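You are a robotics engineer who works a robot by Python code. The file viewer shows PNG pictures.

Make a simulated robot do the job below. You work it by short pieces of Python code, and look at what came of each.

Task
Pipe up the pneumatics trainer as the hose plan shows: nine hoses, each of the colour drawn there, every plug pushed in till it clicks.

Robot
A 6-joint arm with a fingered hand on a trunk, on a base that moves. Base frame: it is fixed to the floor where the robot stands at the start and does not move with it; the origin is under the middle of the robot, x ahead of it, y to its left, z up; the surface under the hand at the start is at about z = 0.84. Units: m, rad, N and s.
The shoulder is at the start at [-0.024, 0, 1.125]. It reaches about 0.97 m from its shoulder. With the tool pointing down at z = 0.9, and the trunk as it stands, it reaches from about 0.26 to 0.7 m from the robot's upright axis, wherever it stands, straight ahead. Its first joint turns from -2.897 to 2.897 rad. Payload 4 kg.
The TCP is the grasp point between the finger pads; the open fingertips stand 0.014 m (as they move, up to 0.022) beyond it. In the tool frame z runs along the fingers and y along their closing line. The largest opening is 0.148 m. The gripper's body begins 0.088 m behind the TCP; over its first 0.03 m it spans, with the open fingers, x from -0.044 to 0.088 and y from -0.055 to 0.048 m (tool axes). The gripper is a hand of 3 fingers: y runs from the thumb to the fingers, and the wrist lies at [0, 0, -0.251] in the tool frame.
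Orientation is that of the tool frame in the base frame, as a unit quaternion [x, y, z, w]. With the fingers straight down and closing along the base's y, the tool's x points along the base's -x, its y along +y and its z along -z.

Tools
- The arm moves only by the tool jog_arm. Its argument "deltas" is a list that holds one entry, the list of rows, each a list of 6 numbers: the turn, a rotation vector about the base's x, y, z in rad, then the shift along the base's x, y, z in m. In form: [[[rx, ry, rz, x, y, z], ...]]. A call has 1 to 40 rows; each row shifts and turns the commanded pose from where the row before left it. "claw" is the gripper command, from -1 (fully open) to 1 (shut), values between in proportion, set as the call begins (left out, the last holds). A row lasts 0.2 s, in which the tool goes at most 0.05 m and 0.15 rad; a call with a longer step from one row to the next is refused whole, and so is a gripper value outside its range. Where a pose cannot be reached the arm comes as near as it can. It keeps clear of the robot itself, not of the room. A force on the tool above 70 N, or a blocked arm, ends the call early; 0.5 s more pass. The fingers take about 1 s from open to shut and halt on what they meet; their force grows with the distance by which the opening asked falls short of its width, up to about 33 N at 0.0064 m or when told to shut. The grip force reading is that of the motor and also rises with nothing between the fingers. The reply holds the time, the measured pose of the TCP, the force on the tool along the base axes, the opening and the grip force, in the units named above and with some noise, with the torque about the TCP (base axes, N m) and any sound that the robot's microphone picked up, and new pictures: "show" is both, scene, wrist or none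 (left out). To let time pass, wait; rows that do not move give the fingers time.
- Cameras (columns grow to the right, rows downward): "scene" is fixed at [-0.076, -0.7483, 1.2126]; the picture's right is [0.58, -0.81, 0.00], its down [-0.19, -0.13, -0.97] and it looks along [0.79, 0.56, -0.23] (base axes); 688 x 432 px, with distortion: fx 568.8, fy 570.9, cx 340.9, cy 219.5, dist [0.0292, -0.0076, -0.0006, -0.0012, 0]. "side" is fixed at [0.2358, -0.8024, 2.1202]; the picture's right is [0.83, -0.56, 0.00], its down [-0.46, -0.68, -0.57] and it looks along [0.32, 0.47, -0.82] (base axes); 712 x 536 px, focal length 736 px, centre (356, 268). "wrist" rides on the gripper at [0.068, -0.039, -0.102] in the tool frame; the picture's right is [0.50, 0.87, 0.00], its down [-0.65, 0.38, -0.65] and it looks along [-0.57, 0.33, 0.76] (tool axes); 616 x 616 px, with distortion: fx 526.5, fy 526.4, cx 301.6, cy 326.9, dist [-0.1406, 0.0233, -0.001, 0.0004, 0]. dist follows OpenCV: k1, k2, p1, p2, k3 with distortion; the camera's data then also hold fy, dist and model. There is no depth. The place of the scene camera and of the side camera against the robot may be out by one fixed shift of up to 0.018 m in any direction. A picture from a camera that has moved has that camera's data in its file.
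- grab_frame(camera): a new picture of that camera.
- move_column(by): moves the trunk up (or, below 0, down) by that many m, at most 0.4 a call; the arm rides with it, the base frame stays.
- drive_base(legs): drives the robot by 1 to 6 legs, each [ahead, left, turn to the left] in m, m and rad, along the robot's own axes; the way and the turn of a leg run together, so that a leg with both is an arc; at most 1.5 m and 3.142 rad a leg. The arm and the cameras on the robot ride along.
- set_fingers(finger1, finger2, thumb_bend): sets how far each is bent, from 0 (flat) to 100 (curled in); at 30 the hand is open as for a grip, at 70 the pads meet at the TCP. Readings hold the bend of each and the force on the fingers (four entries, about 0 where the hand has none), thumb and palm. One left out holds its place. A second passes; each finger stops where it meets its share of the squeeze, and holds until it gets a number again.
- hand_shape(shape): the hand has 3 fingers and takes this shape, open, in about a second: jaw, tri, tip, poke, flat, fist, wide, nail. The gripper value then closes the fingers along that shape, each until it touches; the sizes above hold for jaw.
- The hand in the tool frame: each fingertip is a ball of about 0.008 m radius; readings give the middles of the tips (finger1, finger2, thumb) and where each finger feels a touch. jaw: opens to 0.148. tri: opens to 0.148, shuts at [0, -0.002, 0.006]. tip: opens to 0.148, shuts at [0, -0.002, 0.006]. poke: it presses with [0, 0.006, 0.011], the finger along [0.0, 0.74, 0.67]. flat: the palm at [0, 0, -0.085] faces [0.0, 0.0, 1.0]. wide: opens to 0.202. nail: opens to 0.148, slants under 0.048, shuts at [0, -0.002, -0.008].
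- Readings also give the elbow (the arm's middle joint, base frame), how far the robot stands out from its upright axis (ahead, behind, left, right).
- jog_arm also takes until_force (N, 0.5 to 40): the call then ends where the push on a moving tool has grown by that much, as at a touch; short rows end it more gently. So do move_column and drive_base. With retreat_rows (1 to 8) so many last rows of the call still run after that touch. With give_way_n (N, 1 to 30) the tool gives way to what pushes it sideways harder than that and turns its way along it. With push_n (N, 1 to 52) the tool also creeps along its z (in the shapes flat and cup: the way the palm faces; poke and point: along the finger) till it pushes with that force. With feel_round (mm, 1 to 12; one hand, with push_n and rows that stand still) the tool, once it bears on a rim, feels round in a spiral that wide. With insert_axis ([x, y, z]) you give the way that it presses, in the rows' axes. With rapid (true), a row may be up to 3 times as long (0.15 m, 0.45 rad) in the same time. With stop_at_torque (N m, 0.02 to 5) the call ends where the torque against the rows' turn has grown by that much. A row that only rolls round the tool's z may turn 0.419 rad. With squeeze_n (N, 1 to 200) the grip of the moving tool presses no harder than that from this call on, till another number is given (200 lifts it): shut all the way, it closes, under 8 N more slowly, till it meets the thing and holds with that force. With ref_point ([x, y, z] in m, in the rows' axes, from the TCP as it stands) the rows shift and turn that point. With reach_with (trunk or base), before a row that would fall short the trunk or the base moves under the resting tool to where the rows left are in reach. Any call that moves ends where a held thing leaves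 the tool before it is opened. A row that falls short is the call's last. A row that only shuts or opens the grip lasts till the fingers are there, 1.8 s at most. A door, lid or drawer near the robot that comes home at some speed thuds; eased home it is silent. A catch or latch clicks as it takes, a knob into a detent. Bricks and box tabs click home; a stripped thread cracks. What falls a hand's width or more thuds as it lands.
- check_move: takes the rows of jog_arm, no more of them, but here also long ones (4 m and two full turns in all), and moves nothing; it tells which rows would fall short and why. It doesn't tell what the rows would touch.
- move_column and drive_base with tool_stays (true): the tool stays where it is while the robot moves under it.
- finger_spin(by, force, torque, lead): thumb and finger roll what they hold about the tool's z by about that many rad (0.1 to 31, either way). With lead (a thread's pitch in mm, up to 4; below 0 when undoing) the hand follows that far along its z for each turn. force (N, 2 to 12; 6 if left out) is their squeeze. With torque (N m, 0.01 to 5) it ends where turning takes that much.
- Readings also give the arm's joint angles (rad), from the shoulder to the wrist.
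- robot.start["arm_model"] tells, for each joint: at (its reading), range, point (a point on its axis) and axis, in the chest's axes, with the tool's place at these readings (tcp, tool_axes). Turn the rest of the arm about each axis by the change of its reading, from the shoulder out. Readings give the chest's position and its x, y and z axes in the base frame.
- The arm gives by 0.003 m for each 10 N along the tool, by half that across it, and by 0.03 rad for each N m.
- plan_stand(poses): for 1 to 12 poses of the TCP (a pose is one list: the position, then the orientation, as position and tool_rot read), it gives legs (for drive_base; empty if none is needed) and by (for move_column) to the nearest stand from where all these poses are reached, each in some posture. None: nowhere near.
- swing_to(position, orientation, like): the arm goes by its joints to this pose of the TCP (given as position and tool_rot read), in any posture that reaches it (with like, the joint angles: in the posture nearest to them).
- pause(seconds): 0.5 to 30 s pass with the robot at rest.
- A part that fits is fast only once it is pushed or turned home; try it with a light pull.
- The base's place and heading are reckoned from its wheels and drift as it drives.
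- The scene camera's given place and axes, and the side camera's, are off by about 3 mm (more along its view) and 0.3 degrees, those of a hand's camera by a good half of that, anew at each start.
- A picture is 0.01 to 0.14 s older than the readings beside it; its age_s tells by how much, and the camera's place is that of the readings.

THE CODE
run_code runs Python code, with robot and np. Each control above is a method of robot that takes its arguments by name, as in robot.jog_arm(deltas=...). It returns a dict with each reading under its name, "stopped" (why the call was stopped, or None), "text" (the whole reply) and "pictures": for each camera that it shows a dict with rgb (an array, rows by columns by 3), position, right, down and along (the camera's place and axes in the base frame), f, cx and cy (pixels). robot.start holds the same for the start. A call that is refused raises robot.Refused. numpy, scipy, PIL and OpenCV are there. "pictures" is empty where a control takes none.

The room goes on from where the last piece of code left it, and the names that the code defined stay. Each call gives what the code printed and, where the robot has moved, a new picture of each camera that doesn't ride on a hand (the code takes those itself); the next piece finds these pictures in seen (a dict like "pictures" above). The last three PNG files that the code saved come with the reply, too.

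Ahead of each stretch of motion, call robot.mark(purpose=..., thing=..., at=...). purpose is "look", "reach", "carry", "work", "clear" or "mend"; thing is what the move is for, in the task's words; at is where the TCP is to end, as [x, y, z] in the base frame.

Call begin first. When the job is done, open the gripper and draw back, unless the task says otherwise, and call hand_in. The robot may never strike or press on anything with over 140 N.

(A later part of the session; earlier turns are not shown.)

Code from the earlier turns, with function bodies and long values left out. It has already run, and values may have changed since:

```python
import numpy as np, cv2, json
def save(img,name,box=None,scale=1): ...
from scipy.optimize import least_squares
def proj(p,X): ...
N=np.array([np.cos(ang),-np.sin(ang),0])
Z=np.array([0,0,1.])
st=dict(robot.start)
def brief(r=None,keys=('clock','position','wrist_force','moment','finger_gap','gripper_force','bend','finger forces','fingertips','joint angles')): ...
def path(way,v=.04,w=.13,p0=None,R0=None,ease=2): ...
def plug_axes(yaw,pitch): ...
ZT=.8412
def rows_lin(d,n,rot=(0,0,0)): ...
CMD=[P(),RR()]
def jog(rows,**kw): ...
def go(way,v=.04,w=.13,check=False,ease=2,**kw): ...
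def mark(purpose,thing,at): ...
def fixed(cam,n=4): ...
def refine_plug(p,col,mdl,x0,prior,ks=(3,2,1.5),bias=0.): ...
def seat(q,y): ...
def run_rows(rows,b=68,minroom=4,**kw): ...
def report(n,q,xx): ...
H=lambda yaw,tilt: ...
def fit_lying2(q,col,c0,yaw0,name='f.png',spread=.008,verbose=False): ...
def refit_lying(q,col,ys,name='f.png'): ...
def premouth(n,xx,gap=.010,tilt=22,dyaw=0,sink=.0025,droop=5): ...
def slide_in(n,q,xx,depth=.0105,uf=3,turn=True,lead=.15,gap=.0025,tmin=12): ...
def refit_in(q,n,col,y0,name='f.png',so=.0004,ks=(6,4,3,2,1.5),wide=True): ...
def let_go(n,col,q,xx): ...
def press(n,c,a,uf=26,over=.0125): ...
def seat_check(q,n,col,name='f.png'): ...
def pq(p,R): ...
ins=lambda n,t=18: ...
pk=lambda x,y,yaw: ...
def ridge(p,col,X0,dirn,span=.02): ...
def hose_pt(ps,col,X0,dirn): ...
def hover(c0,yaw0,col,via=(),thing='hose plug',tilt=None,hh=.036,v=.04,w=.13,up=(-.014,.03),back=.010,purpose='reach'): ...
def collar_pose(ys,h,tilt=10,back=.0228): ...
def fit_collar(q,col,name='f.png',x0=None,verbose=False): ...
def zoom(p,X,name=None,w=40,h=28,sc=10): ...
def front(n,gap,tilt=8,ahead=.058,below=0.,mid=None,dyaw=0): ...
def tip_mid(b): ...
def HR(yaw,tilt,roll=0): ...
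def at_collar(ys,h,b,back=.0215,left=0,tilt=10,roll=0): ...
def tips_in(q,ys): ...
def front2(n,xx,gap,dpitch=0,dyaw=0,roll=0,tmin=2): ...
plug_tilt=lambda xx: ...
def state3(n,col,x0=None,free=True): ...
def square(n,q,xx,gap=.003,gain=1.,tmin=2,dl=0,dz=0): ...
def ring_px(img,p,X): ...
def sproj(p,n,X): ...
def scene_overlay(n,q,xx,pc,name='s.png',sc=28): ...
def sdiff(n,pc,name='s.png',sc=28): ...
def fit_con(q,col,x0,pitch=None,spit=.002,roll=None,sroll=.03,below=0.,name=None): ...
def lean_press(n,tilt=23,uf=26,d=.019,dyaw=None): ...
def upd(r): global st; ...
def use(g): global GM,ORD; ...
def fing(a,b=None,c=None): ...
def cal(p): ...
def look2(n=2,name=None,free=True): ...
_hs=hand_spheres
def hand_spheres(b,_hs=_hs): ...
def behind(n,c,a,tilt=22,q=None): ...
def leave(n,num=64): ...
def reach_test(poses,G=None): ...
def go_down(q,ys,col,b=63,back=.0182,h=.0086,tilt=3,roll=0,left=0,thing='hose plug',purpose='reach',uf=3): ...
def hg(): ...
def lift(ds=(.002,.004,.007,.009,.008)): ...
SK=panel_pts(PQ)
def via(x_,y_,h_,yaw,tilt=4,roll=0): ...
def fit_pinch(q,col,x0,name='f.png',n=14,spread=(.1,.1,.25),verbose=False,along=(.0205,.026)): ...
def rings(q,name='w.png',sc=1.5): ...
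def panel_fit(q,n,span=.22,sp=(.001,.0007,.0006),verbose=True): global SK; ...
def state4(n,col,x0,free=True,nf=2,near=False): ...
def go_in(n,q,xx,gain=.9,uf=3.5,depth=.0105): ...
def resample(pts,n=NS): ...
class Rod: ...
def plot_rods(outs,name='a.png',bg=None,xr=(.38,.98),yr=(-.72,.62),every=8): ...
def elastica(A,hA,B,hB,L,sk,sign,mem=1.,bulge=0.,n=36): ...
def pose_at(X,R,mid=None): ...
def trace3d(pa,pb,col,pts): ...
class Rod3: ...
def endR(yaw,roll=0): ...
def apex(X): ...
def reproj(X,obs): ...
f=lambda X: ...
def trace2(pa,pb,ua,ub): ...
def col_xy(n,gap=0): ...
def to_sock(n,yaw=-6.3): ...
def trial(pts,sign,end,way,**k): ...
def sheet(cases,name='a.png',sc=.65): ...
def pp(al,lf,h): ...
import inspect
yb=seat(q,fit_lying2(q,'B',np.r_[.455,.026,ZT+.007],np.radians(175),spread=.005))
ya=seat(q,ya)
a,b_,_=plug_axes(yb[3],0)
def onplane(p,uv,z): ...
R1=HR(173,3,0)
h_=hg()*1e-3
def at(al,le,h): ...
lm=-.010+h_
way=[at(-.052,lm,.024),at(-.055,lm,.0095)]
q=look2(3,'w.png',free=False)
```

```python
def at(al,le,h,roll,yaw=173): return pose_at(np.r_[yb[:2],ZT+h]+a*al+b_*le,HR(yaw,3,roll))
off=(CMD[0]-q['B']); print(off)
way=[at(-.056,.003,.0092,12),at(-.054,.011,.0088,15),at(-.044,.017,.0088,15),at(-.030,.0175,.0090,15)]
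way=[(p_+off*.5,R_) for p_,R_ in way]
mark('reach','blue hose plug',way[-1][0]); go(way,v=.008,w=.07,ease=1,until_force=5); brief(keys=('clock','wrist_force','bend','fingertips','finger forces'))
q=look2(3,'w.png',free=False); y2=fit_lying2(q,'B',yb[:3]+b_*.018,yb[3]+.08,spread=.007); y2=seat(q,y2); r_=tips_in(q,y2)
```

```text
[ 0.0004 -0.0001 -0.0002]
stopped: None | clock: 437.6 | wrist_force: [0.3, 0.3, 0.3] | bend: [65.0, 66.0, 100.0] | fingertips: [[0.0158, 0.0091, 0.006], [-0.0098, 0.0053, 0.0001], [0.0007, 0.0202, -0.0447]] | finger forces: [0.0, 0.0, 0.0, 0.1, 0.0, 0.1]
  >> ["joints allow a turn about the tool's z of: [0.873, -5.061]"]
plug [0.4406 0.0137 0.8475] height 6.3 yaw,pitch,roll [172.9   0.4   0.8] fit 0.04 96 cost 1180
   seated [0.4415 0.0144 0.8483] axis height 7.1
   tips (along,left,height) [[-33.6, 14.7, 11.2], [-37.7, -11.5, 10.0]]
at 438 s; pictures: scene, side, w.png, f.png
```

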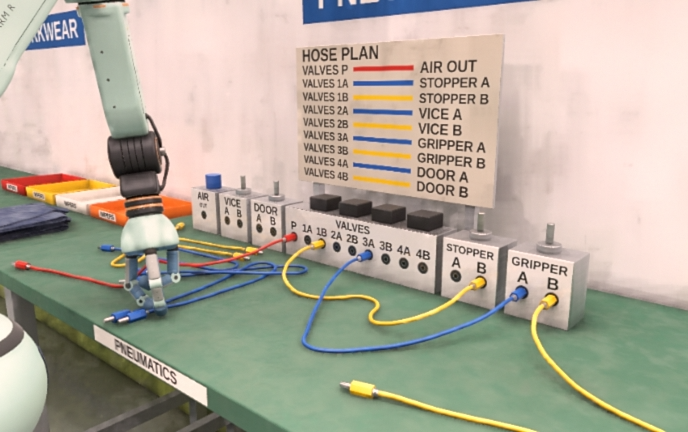

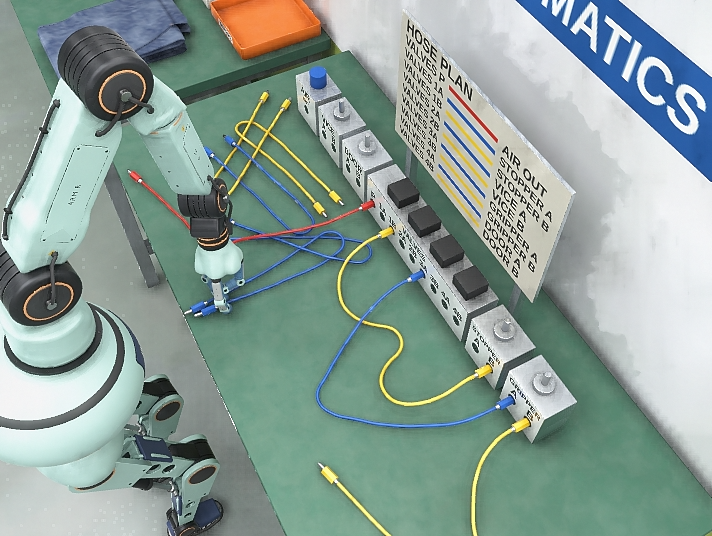

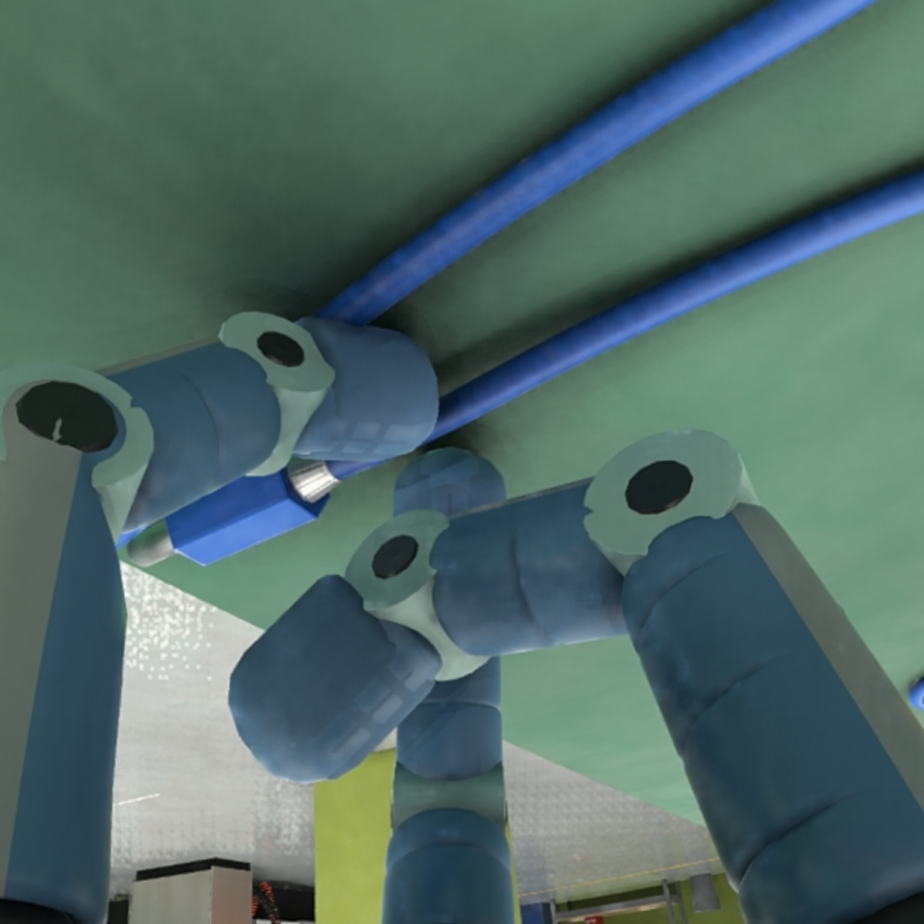

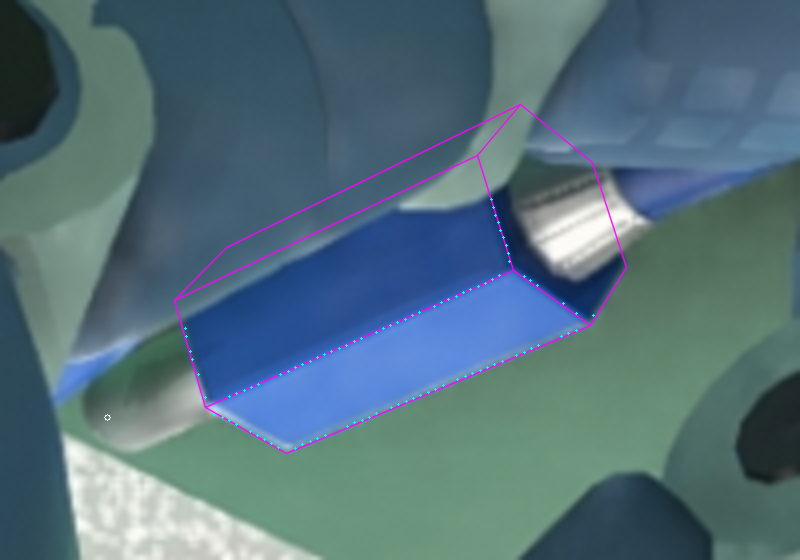

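```python
pc=fixed('scene',6); pd=fixed('side',6)
a_=zoom(pc,y2[:3],None,45,28,10); c_=zoom(pd,y2[:3],None,45,28,10); save(np.vstack([a_,c_]),'s.png')
a,b_,_=plug_axes(y2[3],0)
for d in (.05,.06,.07,.08,.1):
    z=ZT+np.interp(d,[.02,.06],[.007,.003]); out=[]
    for off in (0,-.026-(d-.05)*.2):
        X0=np.r_[y2[:2],z]-a*d+b_*off; u,t,w=ridge(q,'B',X0,a,span=.009); X=onplane(q,u,z); out.append((round((X-y2[:3])@a*1e3,1),round((X-y2[:3])@b_*1e3,1),w))
    print(d,np.array(out).tolist())
```

```text
0.05 [[-49.4, 2.6, 21.25], [-50.1, -26.5, 27.25]]
0.06 [[-59.6, 2.3, 22.5], [-59.9, -27.5, 27.75]]
0.07 [[-69.9, 1.4, 23.0], [-69.9, -28.9, 28.75]]
0.08 [[-80.0, 0.9, 23.25], [-80.0, -30.1, 29.5]]
0.1 [[-100.0, 0.3, 24.0], [-100.4, -32.6, 31.5]]
at 438 s; pictures: s.png
```

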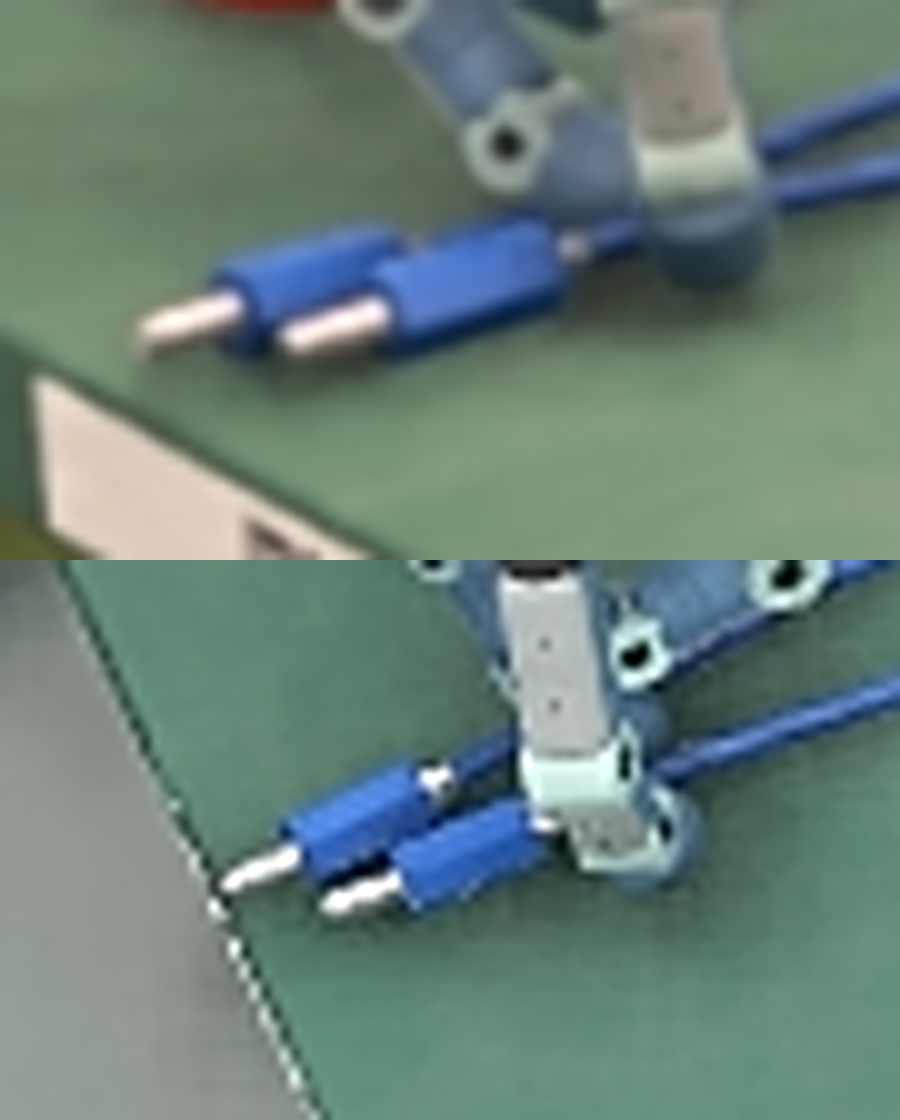

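```python
off=(CMD[0]-q['B']); print(off)
def at(al,le,h,roll,yaw=174): return pose_at(np.r_[y2[:2],ZT+h]+a*al+b_*le,HR(yaw,3,roll))
way=[at(-.033,.0020,.0116,11),at(-.0225,.0020,.0112,11),at(-.021,.0018,.0086,13)]
way=[(p_+off*.7,R_) for p_,R_ in way]
mark('reach','blue hose plug',way[-1][0]); go(way,v=.006,w=.05,ease=1,until_force=4); brief(keys=('clock','wrist_force','bend','fingertips','finger forces'))
q=look2(3,'w.png',free=False); y2=refit_lying(q,'B',y2); r_=tips_in(q,y2)
```

```text
[ 0.0008 -0.0001 -0.0012]
stopped: None | clock: 439.0 | wrist_force: [0.6, -0.1, 1.1] | bend: [65.0, 66.0, 100.0] | fingertips: [[0.0158, 0.0091, 0.006], [-0.0098, 0.0053, 0.0001], [0.0007, 0.0202, -0.0447]] | finger forces: [0.0, 0.0, 0.1, 0.1, 0.0, 0.1]
  >> ["joints allow a turn about the tool's z of: [1.047, -5.061]"]
   refit [440.5  14.4 848.3] free z off -1.6 [170.9   0.6   1.1] fit 0.04 94
   tips (along,left,height) [[-21.3, 13.8, 9.2], [-24.0, -12.6, 8.9]]
at 439 s; pictures: scene, side, w.png, f.png
```

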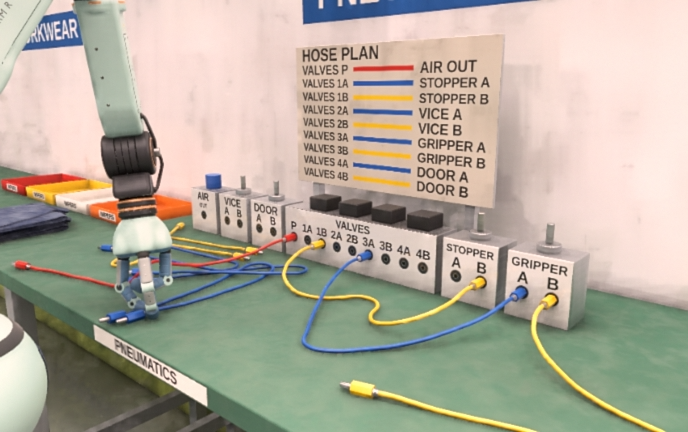

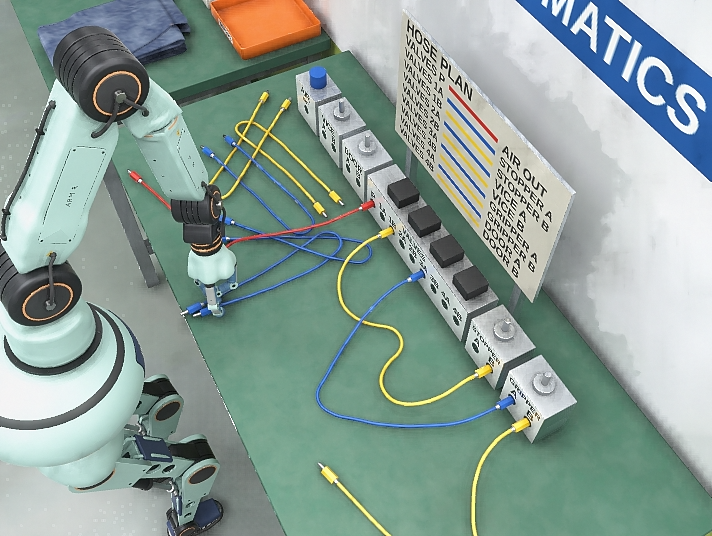

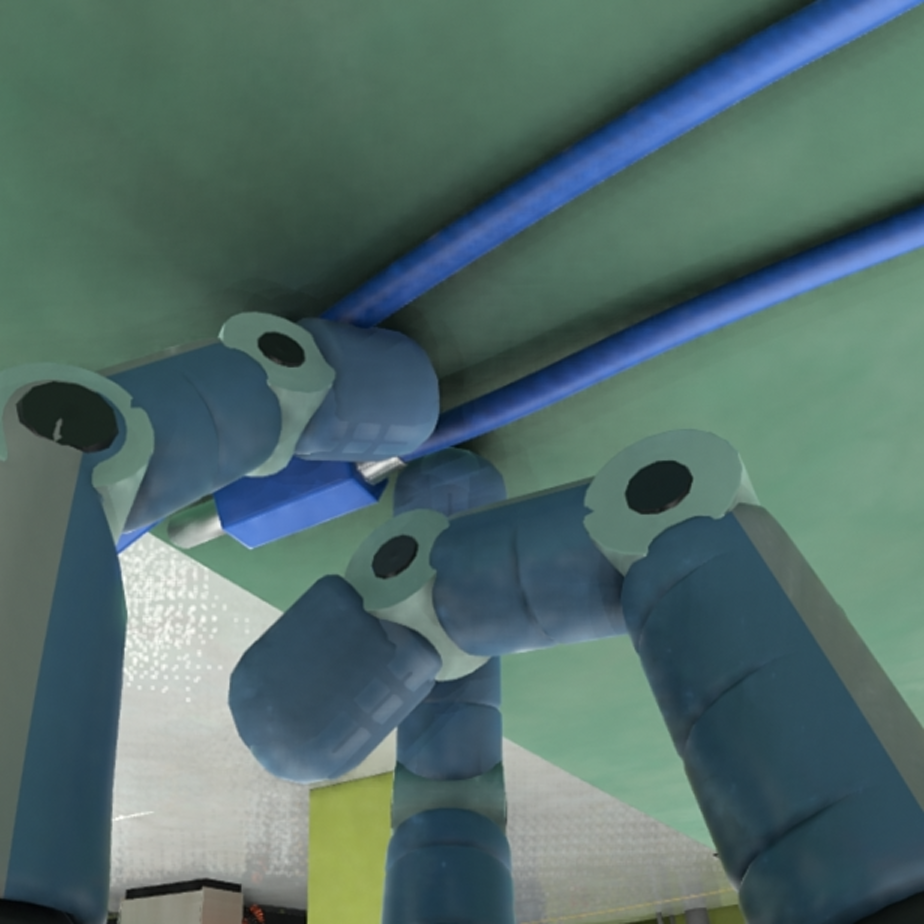

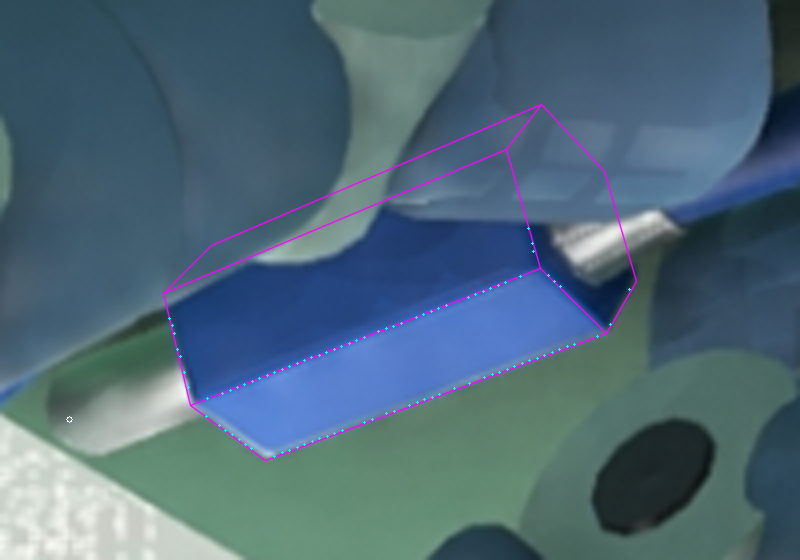

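```python
a,b_,_=plug_axes(y2[3],0)
jog(rows_lin(a*.0016-Z*.0012+b_*.0004,2),until_force=3); brief(keys=('wrist_force','finger forces'))
fing(73,69.5); brief(keys=('clock','wrist_force','bend','fingertips','finger forces')); print(hg())
q=look2(3,'w.png',free=False); y3=refit_lying(q,'B',y2); r_=tips_in(q,y3)
```

```text
stopped: None | wrist_force: [1.1, 1.3, 2.2] | finger forces: [0.0, 1.0, 0.1, 0.0, 0.1, 0.0]
  >> ['touch: [-, [-0.0161, 0.0042, 0.015], -]', "joints allow a turn about the tool's z of: [0.873, -5.061]"]
stopped: None | clock: 440.5 | wrist_force: [0.1, -1.3, 9.0] | bend: [67.0, 70.0, 100.0] | fingertips: [[0.012, 0.0072, 0.0065], [-0.0055, 0.0024, 0.0021], [0.0007, 0.0202, -0.0447]] | finger forces: [0.0, 7.0, 0.1, 0.0, 0.1, 0.1]
  >> ['mean force: [-0.09, -0.77, 6.16]', 'touch: [-, [-0.0127, 0.0024, 0.0163], -]']
9.3
   refit [438.8  12.7 848.3] free z off -0.0 [170.7   0.7   0.7] fit 0.04 96
   tips (along,left,height) [[-21.5, 8.9, 9.5], [-25.5, -9.3, 9.5]]
at 441 s; pictures: scene, side, w.png, f.png
```

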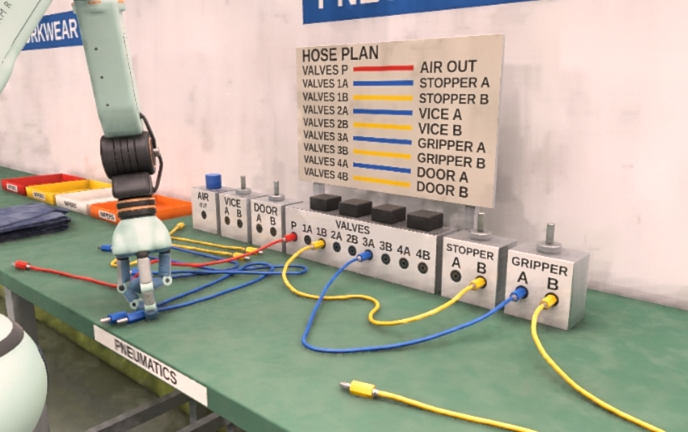

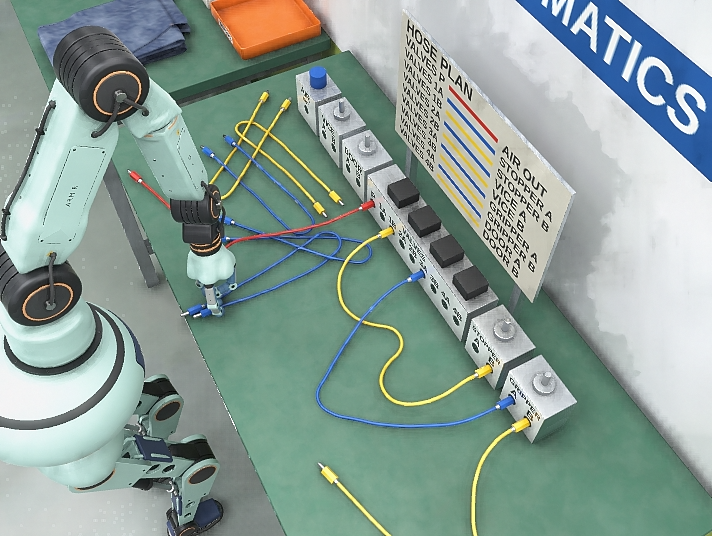

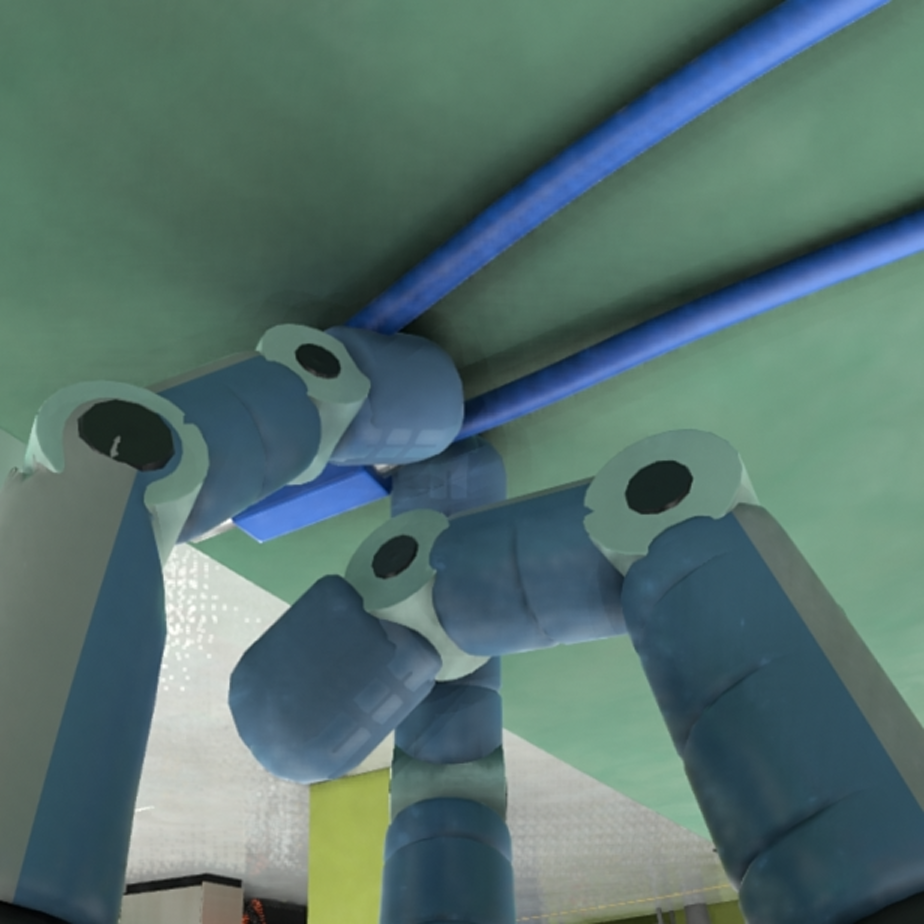

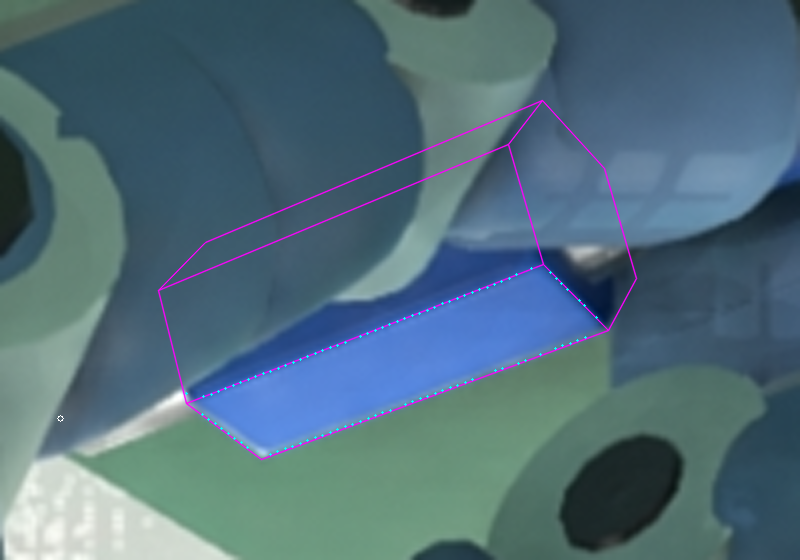

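```python
mark('carry','blue hose plug',SK['SA']-N*.05)
r=jog([[0,0,0,0,0,.0009],[0,0,0,0,0,.0008],[0]*6,[0]*6]); brief(keys=('clock','wrist_force','bend','fingertips','finger forces')); print(hg())
q=look2(3,'w.png',free=False); y3=refit_lying(q,'B',y3); r_=tips_in(q,y3)
```

```text
stopped: None | clock: 441.4 | wrist_force: [0.2, -1.4, 5.0] | bend: [67.0, 70.0, 100.0] | fingertips: [[0.012, 0.0072, 0.0065], [-0.0055, 0.0024, 0.0021], [0.0007, 0.0202, -0.0447]] | finger forces: [0.0, 3.7, 0.1, 0.0, 0.1, 0.0]
  >> ['mean force: [-0.65, -1.5, 4.86]', 'touch: [-, [-0.0123, 0.0023, 0.0158], -]', "joints allow a turn about the tool's z of: [1.047, -5.061]"]
9.3
   refit [438.7  12.8 848.3] free z off 0.2 [171.2   0.7   0.5] fit 0.04 91
   tips (along,left,height) [[-21.6, 8.9, 9.8], [-25.7, -9.3, 9.8]]
at 441 s; pictures: scene, side, w.png, f.png
```

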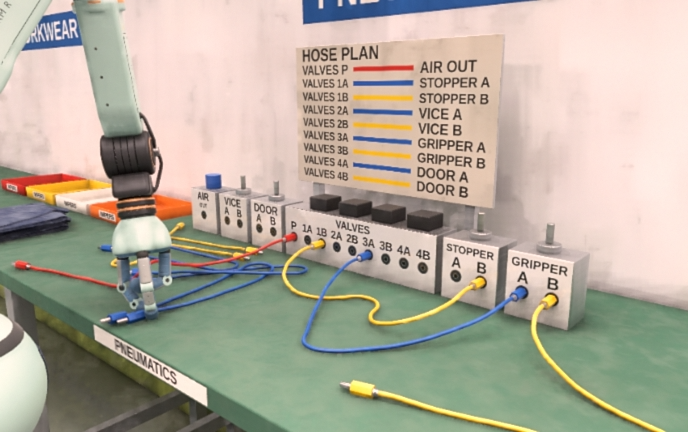

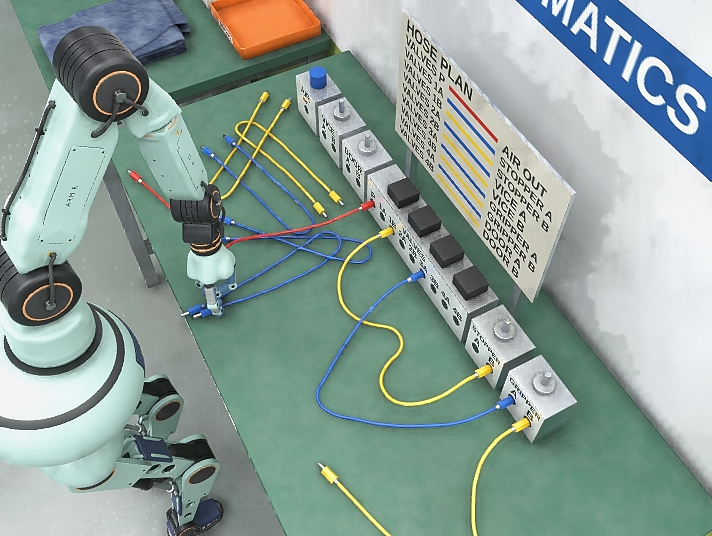

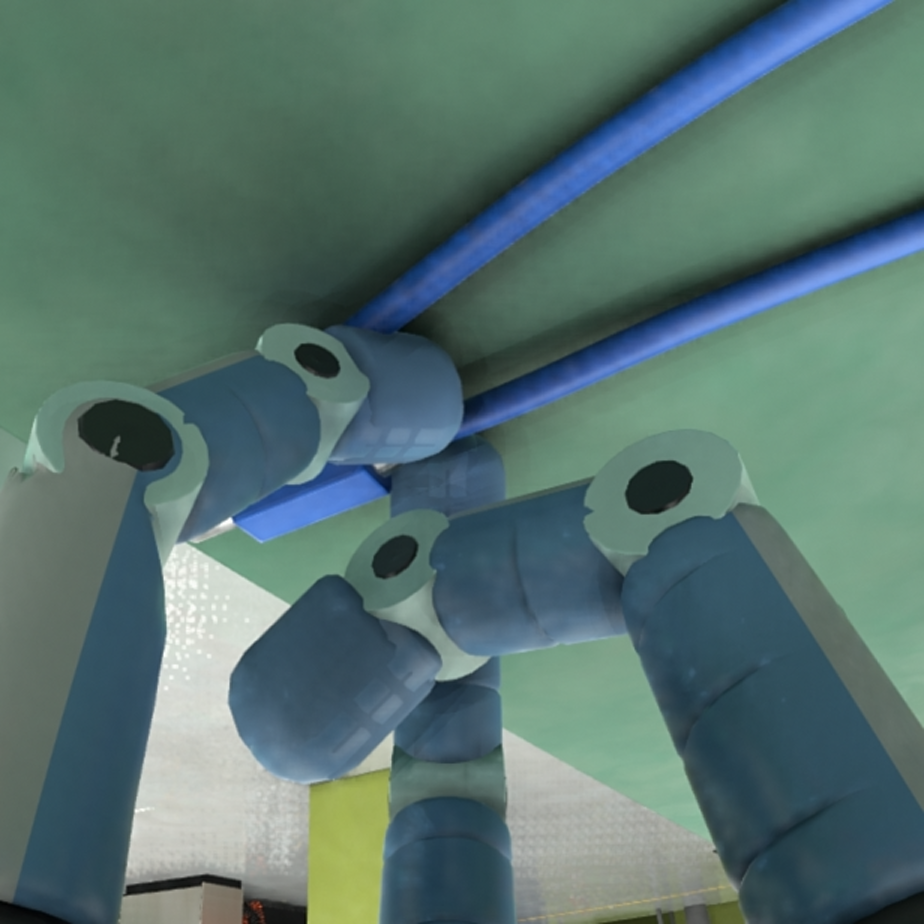

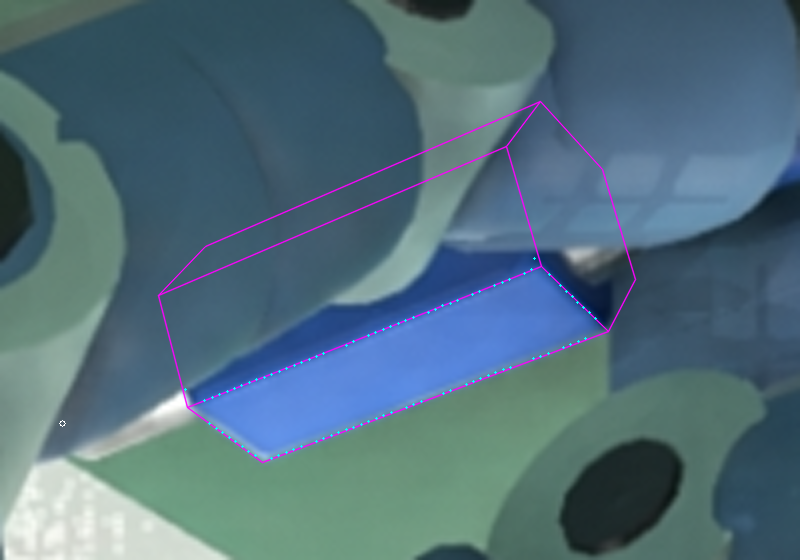

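```python
fing(73,71.5); brief(keys=('clock','wrist_force','bend','fingertips','finger forces')); print(hg())
q=look2(3,'w.png',free=False); y3=refit_lying(q,'B',y3); r_=tips_in(q,y3)
```

```text
stopped: None | clock: 442.3 | wrist_force: [0.5, -0.5, 5.1] | bend: [67.0, 71.0, 100.0] | fingertips: [[0.0114, 0.0057, 0.0063], [-0.0057, 0.0032, 0.0028], [0.0007, 0.0202, -0.0447]] | finger forces: [0.0, 3.8, 0.1, 0.1, 0.0, 0.1]
  >> ['mean force: [-0.53, -0.82, 5.25]', 'touch: [-, [-0.0121, 0.0026, 0.0151], -]']
8.8
   refit [438.7  12.6 848.3] free z off 0.5 [172.1   1.2   0.1] fit 0.04 88
   tips (along,left,height) [[-22.8, 8.3, 9.7], [-24.9, -9.1, 9.1]]
at 442 s; pictures: scene, side, w.png, f.png
```

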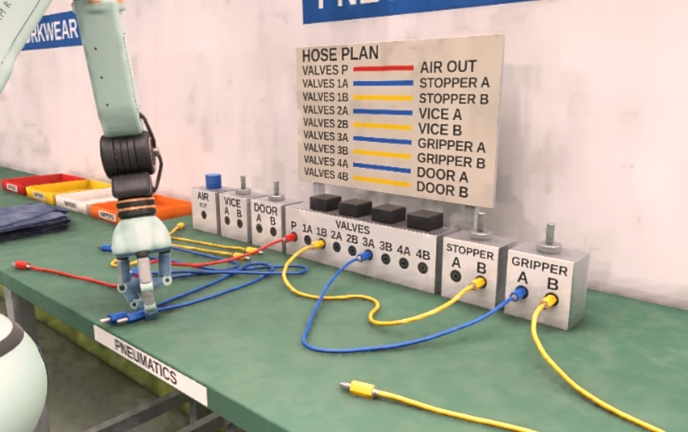

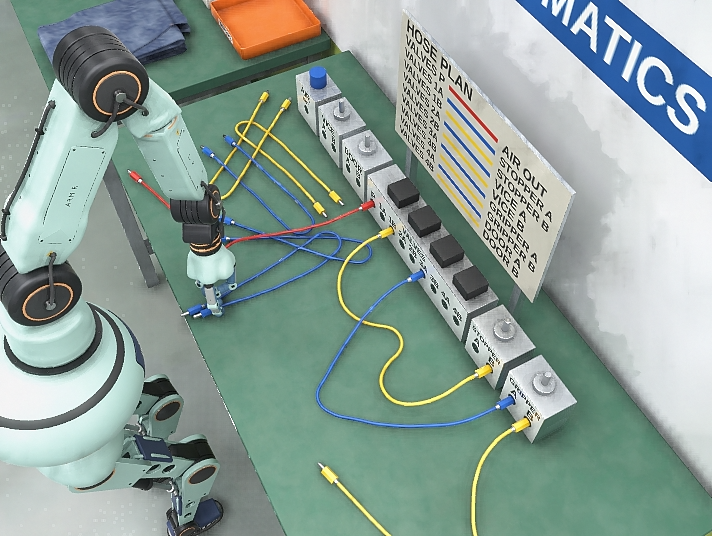

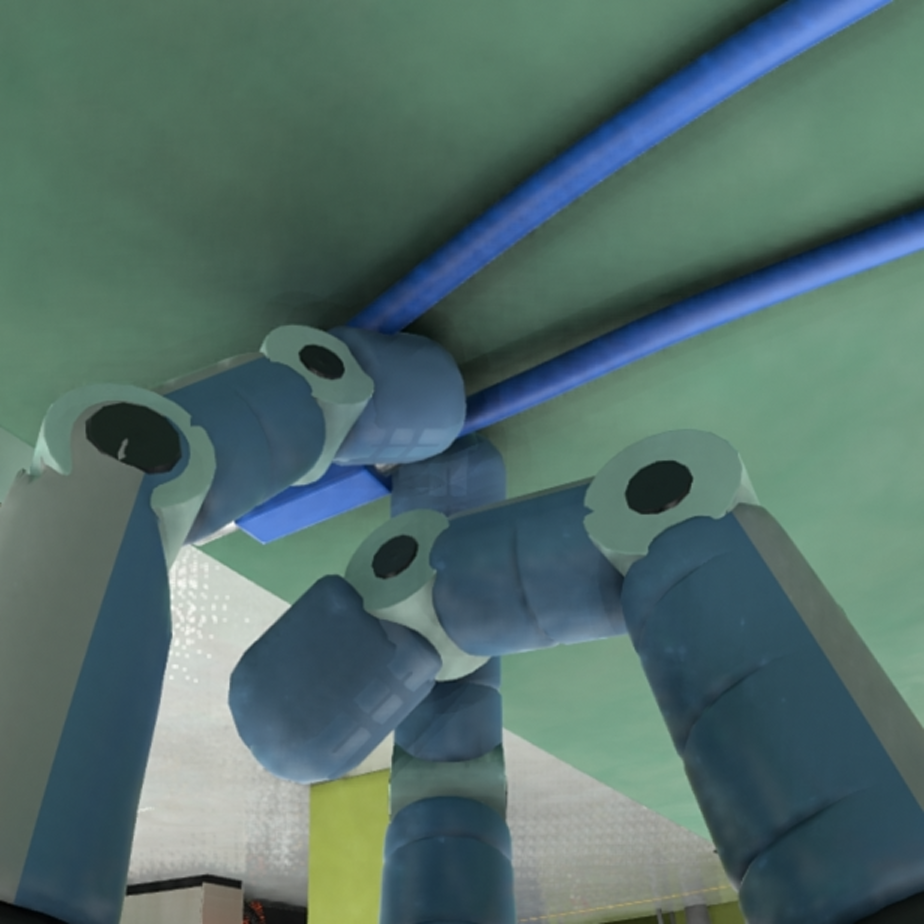

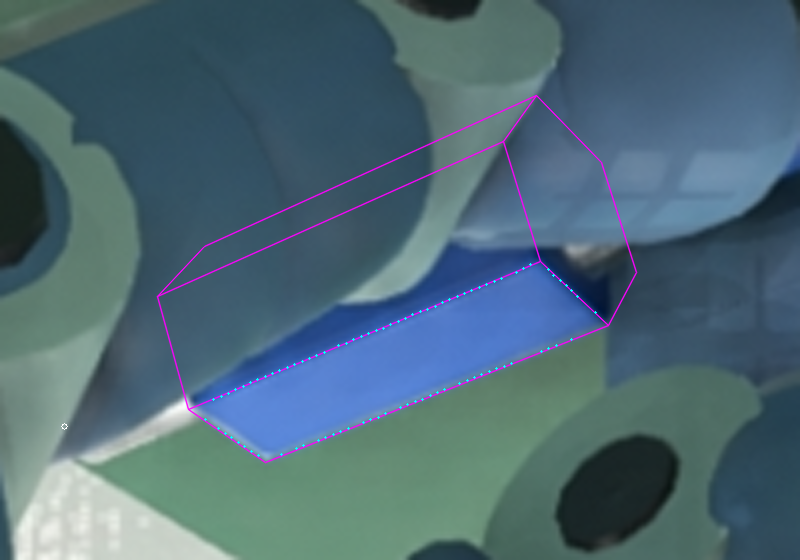

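```python
lift((.001,.0015,.003,.006,.009,.008))
q=look2(3,'w.png'); xx=fit_collar(q,'B')
```

```text
stopped: None | clock: 443.9 | position: [0.4674, 0.0112, 0.8812] | wrist_force: [0.2, 0.2, -0.5] | bend: [67.0, 71.0, 100.0] | finger forces: [0.0, 0.0, 0.1, 0.0, 0.0, 0.0] | fingertips: [[0.0106, 0.0064, 0.0066], [-0.0057, 0.0032, 0.0028], [0.0007, 0.0202, -0.0447]]
  >> ["joints allow a turn about the tool's z of: [1.222, -4.712]"]
half gap 8.5
at collar: centre [ 2.5 29.   8.1] along,side,below [24.4  0.4  2. ] yaw,pitch,roll [  0.8   3.2 -15.3] fit 0.04 75 sd [0.8 0.8 1.2 0.6 0.8 0.6]
at 444 s; pictures: scene, side, w.png, f.png
```

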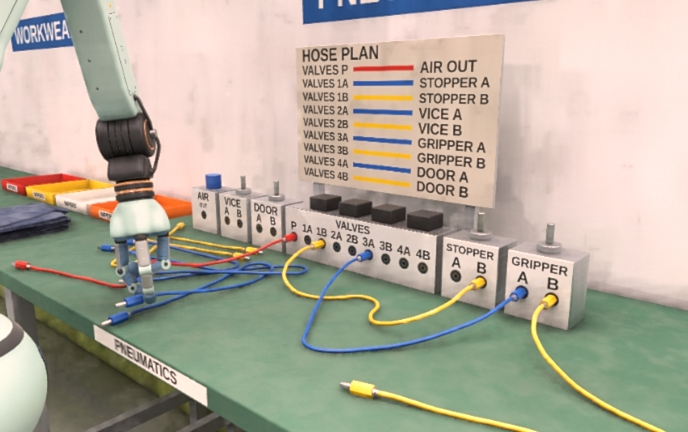

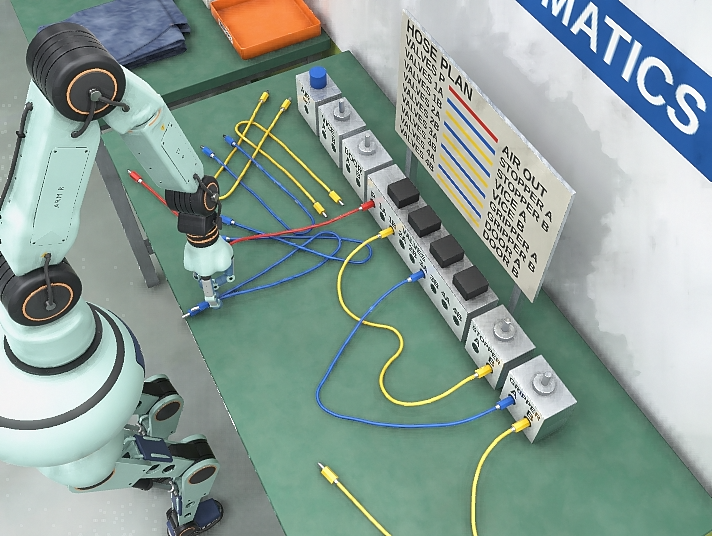

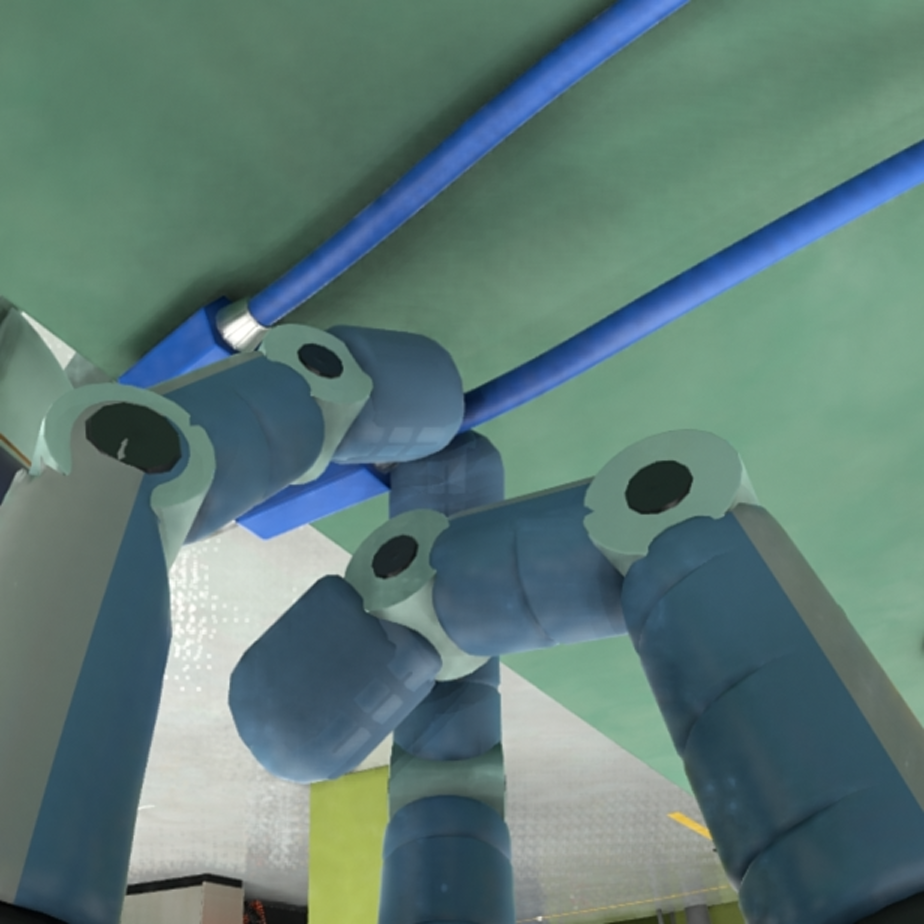

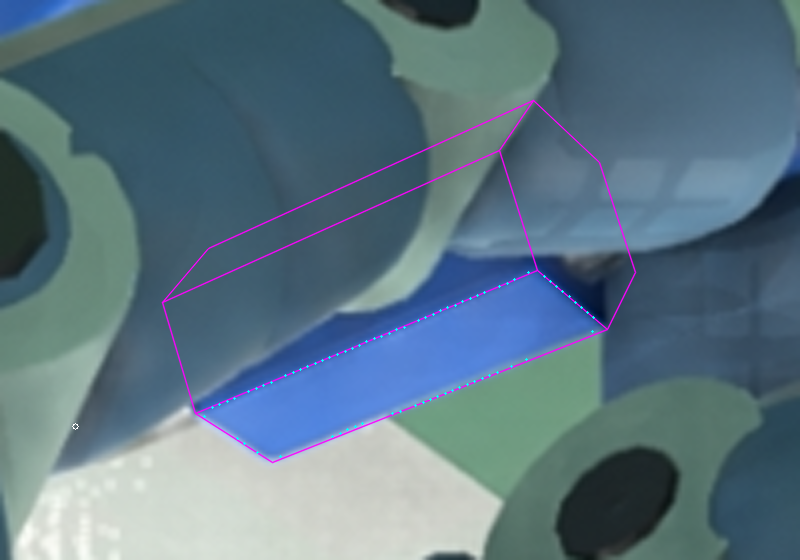

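```python
n='SA'; CUR=n; col='B'
pf,Rf=front2(n,xx,.014)
way=[via(.47,-.06,.075,200,4,8),via(.47,-.24,.095,240,4,3),via(.52,-.45,.10,265),via(.58,-.55,.10,300),via(.68,-.43,.075,350),(pf-N*.025+Z*.006,Rf),(pf,Rf)]
mark('carry','blue hose plug to STOPPER A',pf)
rows=path(way,.028,.125,p0=CMD[0],R0=CMD[1]); print(len(rows))
r=run_rows(rows,b=69)
q,xx=state4(n,col,xx)
```

```text
37
37 rows, least room 41.4 every row is in reach
stopped: None | clock: 451.8 | wrist_force: [-0.7, -0.1, -0.6] | bend: [67.0, 71.0, 100.0] | finger forces: [0.1, 0.1, 0.0, 0.1, 0.0, 0.0] | fingertips: [[0.0109, 0.0075, 0.0075], [-0.0057, 0.0032, 0.0028], [0.0007, 0.0202, -0.0447]] | joint angles: [0.665, 0.974, 0.0, 0.979, 0.133, 1.037, -2.698]
  >> ["joints allow a turn about the tool's z of: [5.585, -0.175]"]
   ring arcs {'3A': 27} shift [-2.1  0.2  0.1]
Traceback (most recent call last):
  File "code113", line 26, in best_fit
    r=refine_plug(q,col,mdl,y0,prior,ks=kk,bias=BIAS[col])
  File "code43", line 38, in refine_plug
    V=mdl(xx); O=edge_obs(img,sc,proj(p,V),plug_edges(V,p['position']),k)
                 ~~~~~~~~^^^^^^^^^^^^^^^^^^^^^^^^^^^^^^^^^^^^^^^^^^^^^^^^
  File "code103", line 13, in edge_obs
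    pr=(smp(img,-1)+smp(img,0)+smp(img,1))/3; ps=smp(f32(sc),0)
        ~~~^^^^^^^^
  File "code103", line 12, in <lambda>
    smp=lambda im,o: cv2.remap(im,f32(xs+Q[:,7:8]*o),f32(ys+Q[:,8:9]*o),cv2.INTER_LINEAR,borderMode=cv2.BORDER_REPLICATE)
                     ~~~~~~~~~^^^^^^^^^^^^^^^^^^^^^^^^^^^^^^^^^^^^^^^^^^^^^^^^^^^^^^^^^^^^^^^^^^^^^^^^^^^^^^^^^^^^^^^^^^^
cv2.error: OpenCV(4.12.0) /io/opencv/modules/imgproc/src/imgwarp.cpp:1713: error: (-215:Assertion failed) dst.cols < SHRT_MAX && dst.rows < SHRT_MAX && src.cols < SHRT_MAX && src.rows < SHRT_MAX in function 'remap'
at 455 s; pictures: scene, side
```

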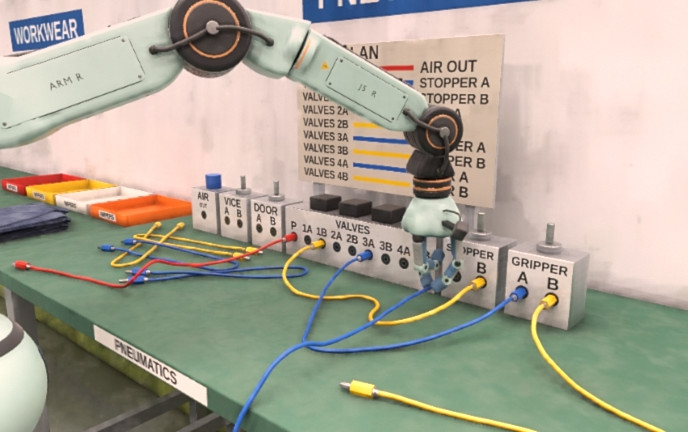

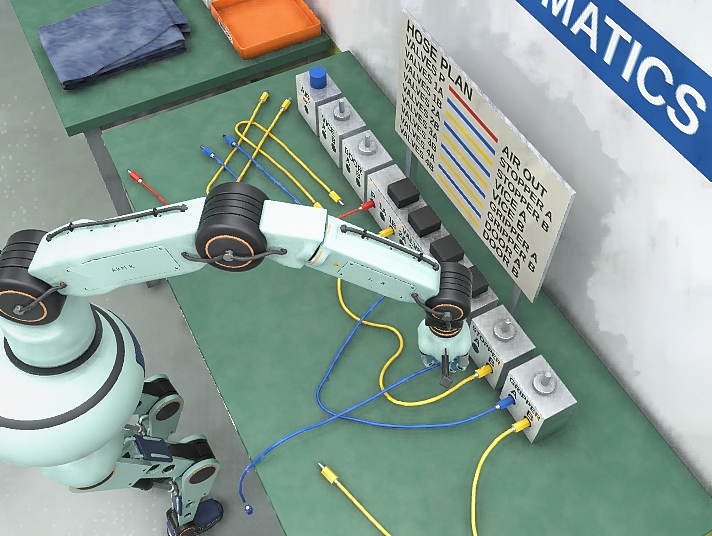

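```python
_rp=refine_plug
def refine_plug(*a_,**k_):
    try: return _rp(*a_,**k_)
    except cv2.error: return None
q=look2(2); panel_fit(q,n); rings(q)
xx2=fit_pinch(q,col,xx)
if xx2 is not None: report(n,q,xx2)
```

```text
   ring arcs {'3A': 30} shift [-2.1  0.2  0.1]
   pinch fit: along,left,up [23.3 -0.4 -0.5] yaw,pitch,roll [ 4.1  2.8 17.6] fit 0.03 62 cost 963 sd [0.6 0.5 0.8 0.5 0.6 0.3]
tip rel SA [-17.2  -2.9   0.9] meets face at [-4.1  1.1] dir left,up deg [-4.3  0.7] room 43.5
   grip along,below 23.3 0.6
at 462 s; pictures: w.png, f.png
```

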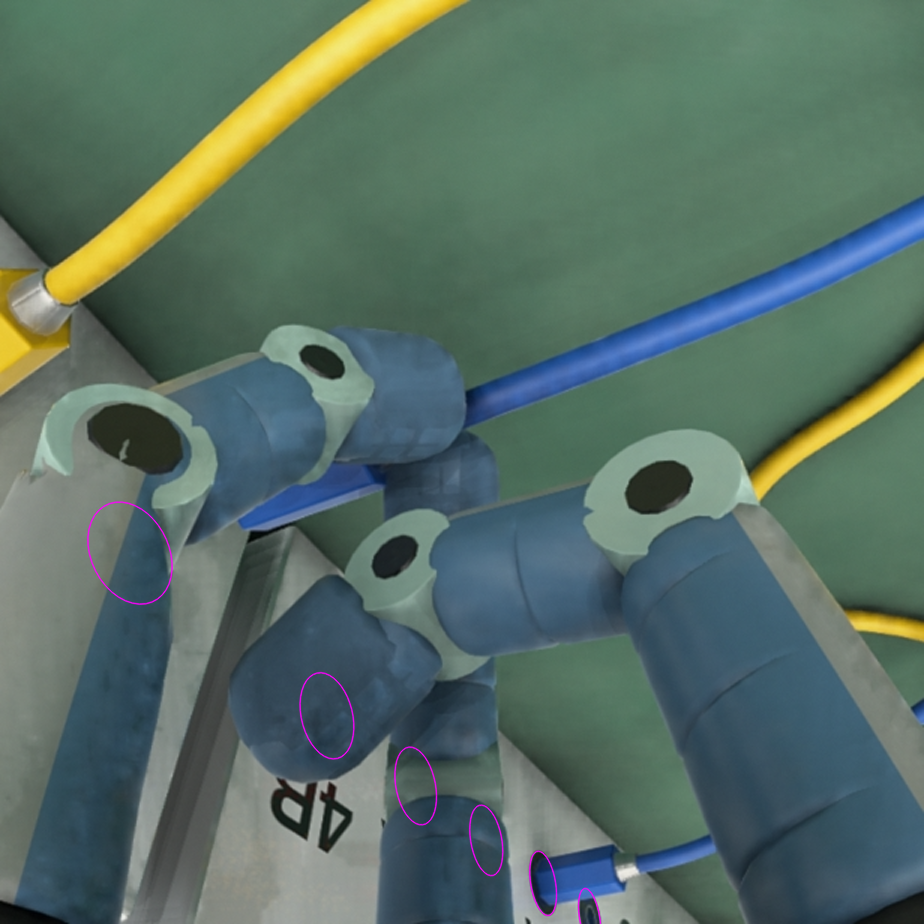

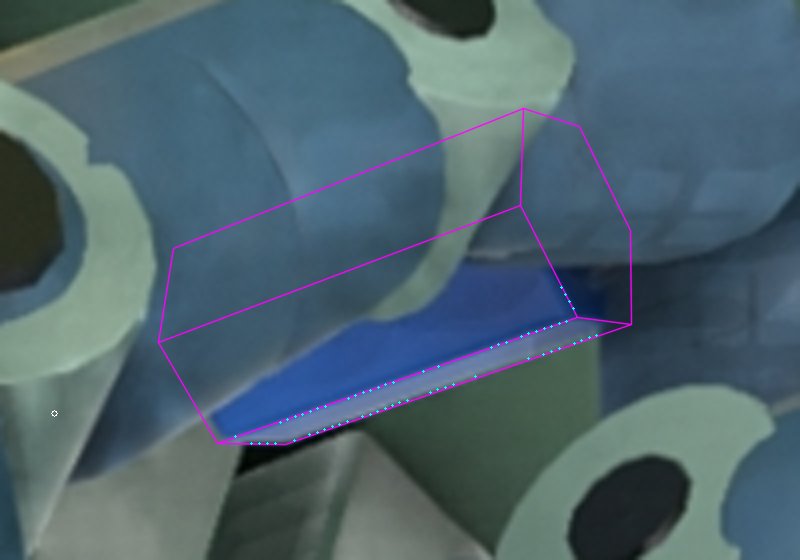

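```python
xx=xx2
p_,R_=square(n,q,xx,gap=.005,gain=.85); mark('carry','blue hose plug to STOPPER A',p_)
go([(p_,R_)],v=.006,w=.04,ease=1,until_force=3); brief(keys=('clock','wrist_force','fingertips','joint angles'))
q,xx=state4(n,col,xx,near=True); pc=fixed('scene',4); scene_overlay(n,q,xx,pc)
```

```text
stopped: None | clock: 463.6 | wrist_force: [-1.1, 0.2, -0.5] | fingertips: [[0.0109, 0.0075, 0.0075], [-0.0057, 0.0032, 0.0028], [0.0007, 0.0202, -0.0447]] | joint angles: [0.658, 1.028, 0.0, 0.86, 0.124, 1.112, -2.74]
  >> ["joints allow a turn about the tool's z of: [5.76, -0.175]"]
   ring arcs {'3A': 23, 'SA': 16, 'SB': 12} shift [-2.4  0.1 -0.2]
   pinch fit: along,left,up [24.  -0.6 -1.7] yaw,pitch,roll [ 4.   3.  10.2] fit 0.05 65 cost 999 sd [0.5 0.6 0.8 0.5 0.7 0.3]
tip rel SA [-3.7 -0.8 -1.1] meets face at [-0.9 -1.1] dir left,up deg [-0.6 -0.1] room 30.6
   grip along,below 24.0 1.8
   zoom px per mm: Z [  0.7 -15.4] L [-14.2  -3.5] N [ 8.4 -4. ]
at 471 s; pictures: scene, side, f.png, w.png, s.png
```

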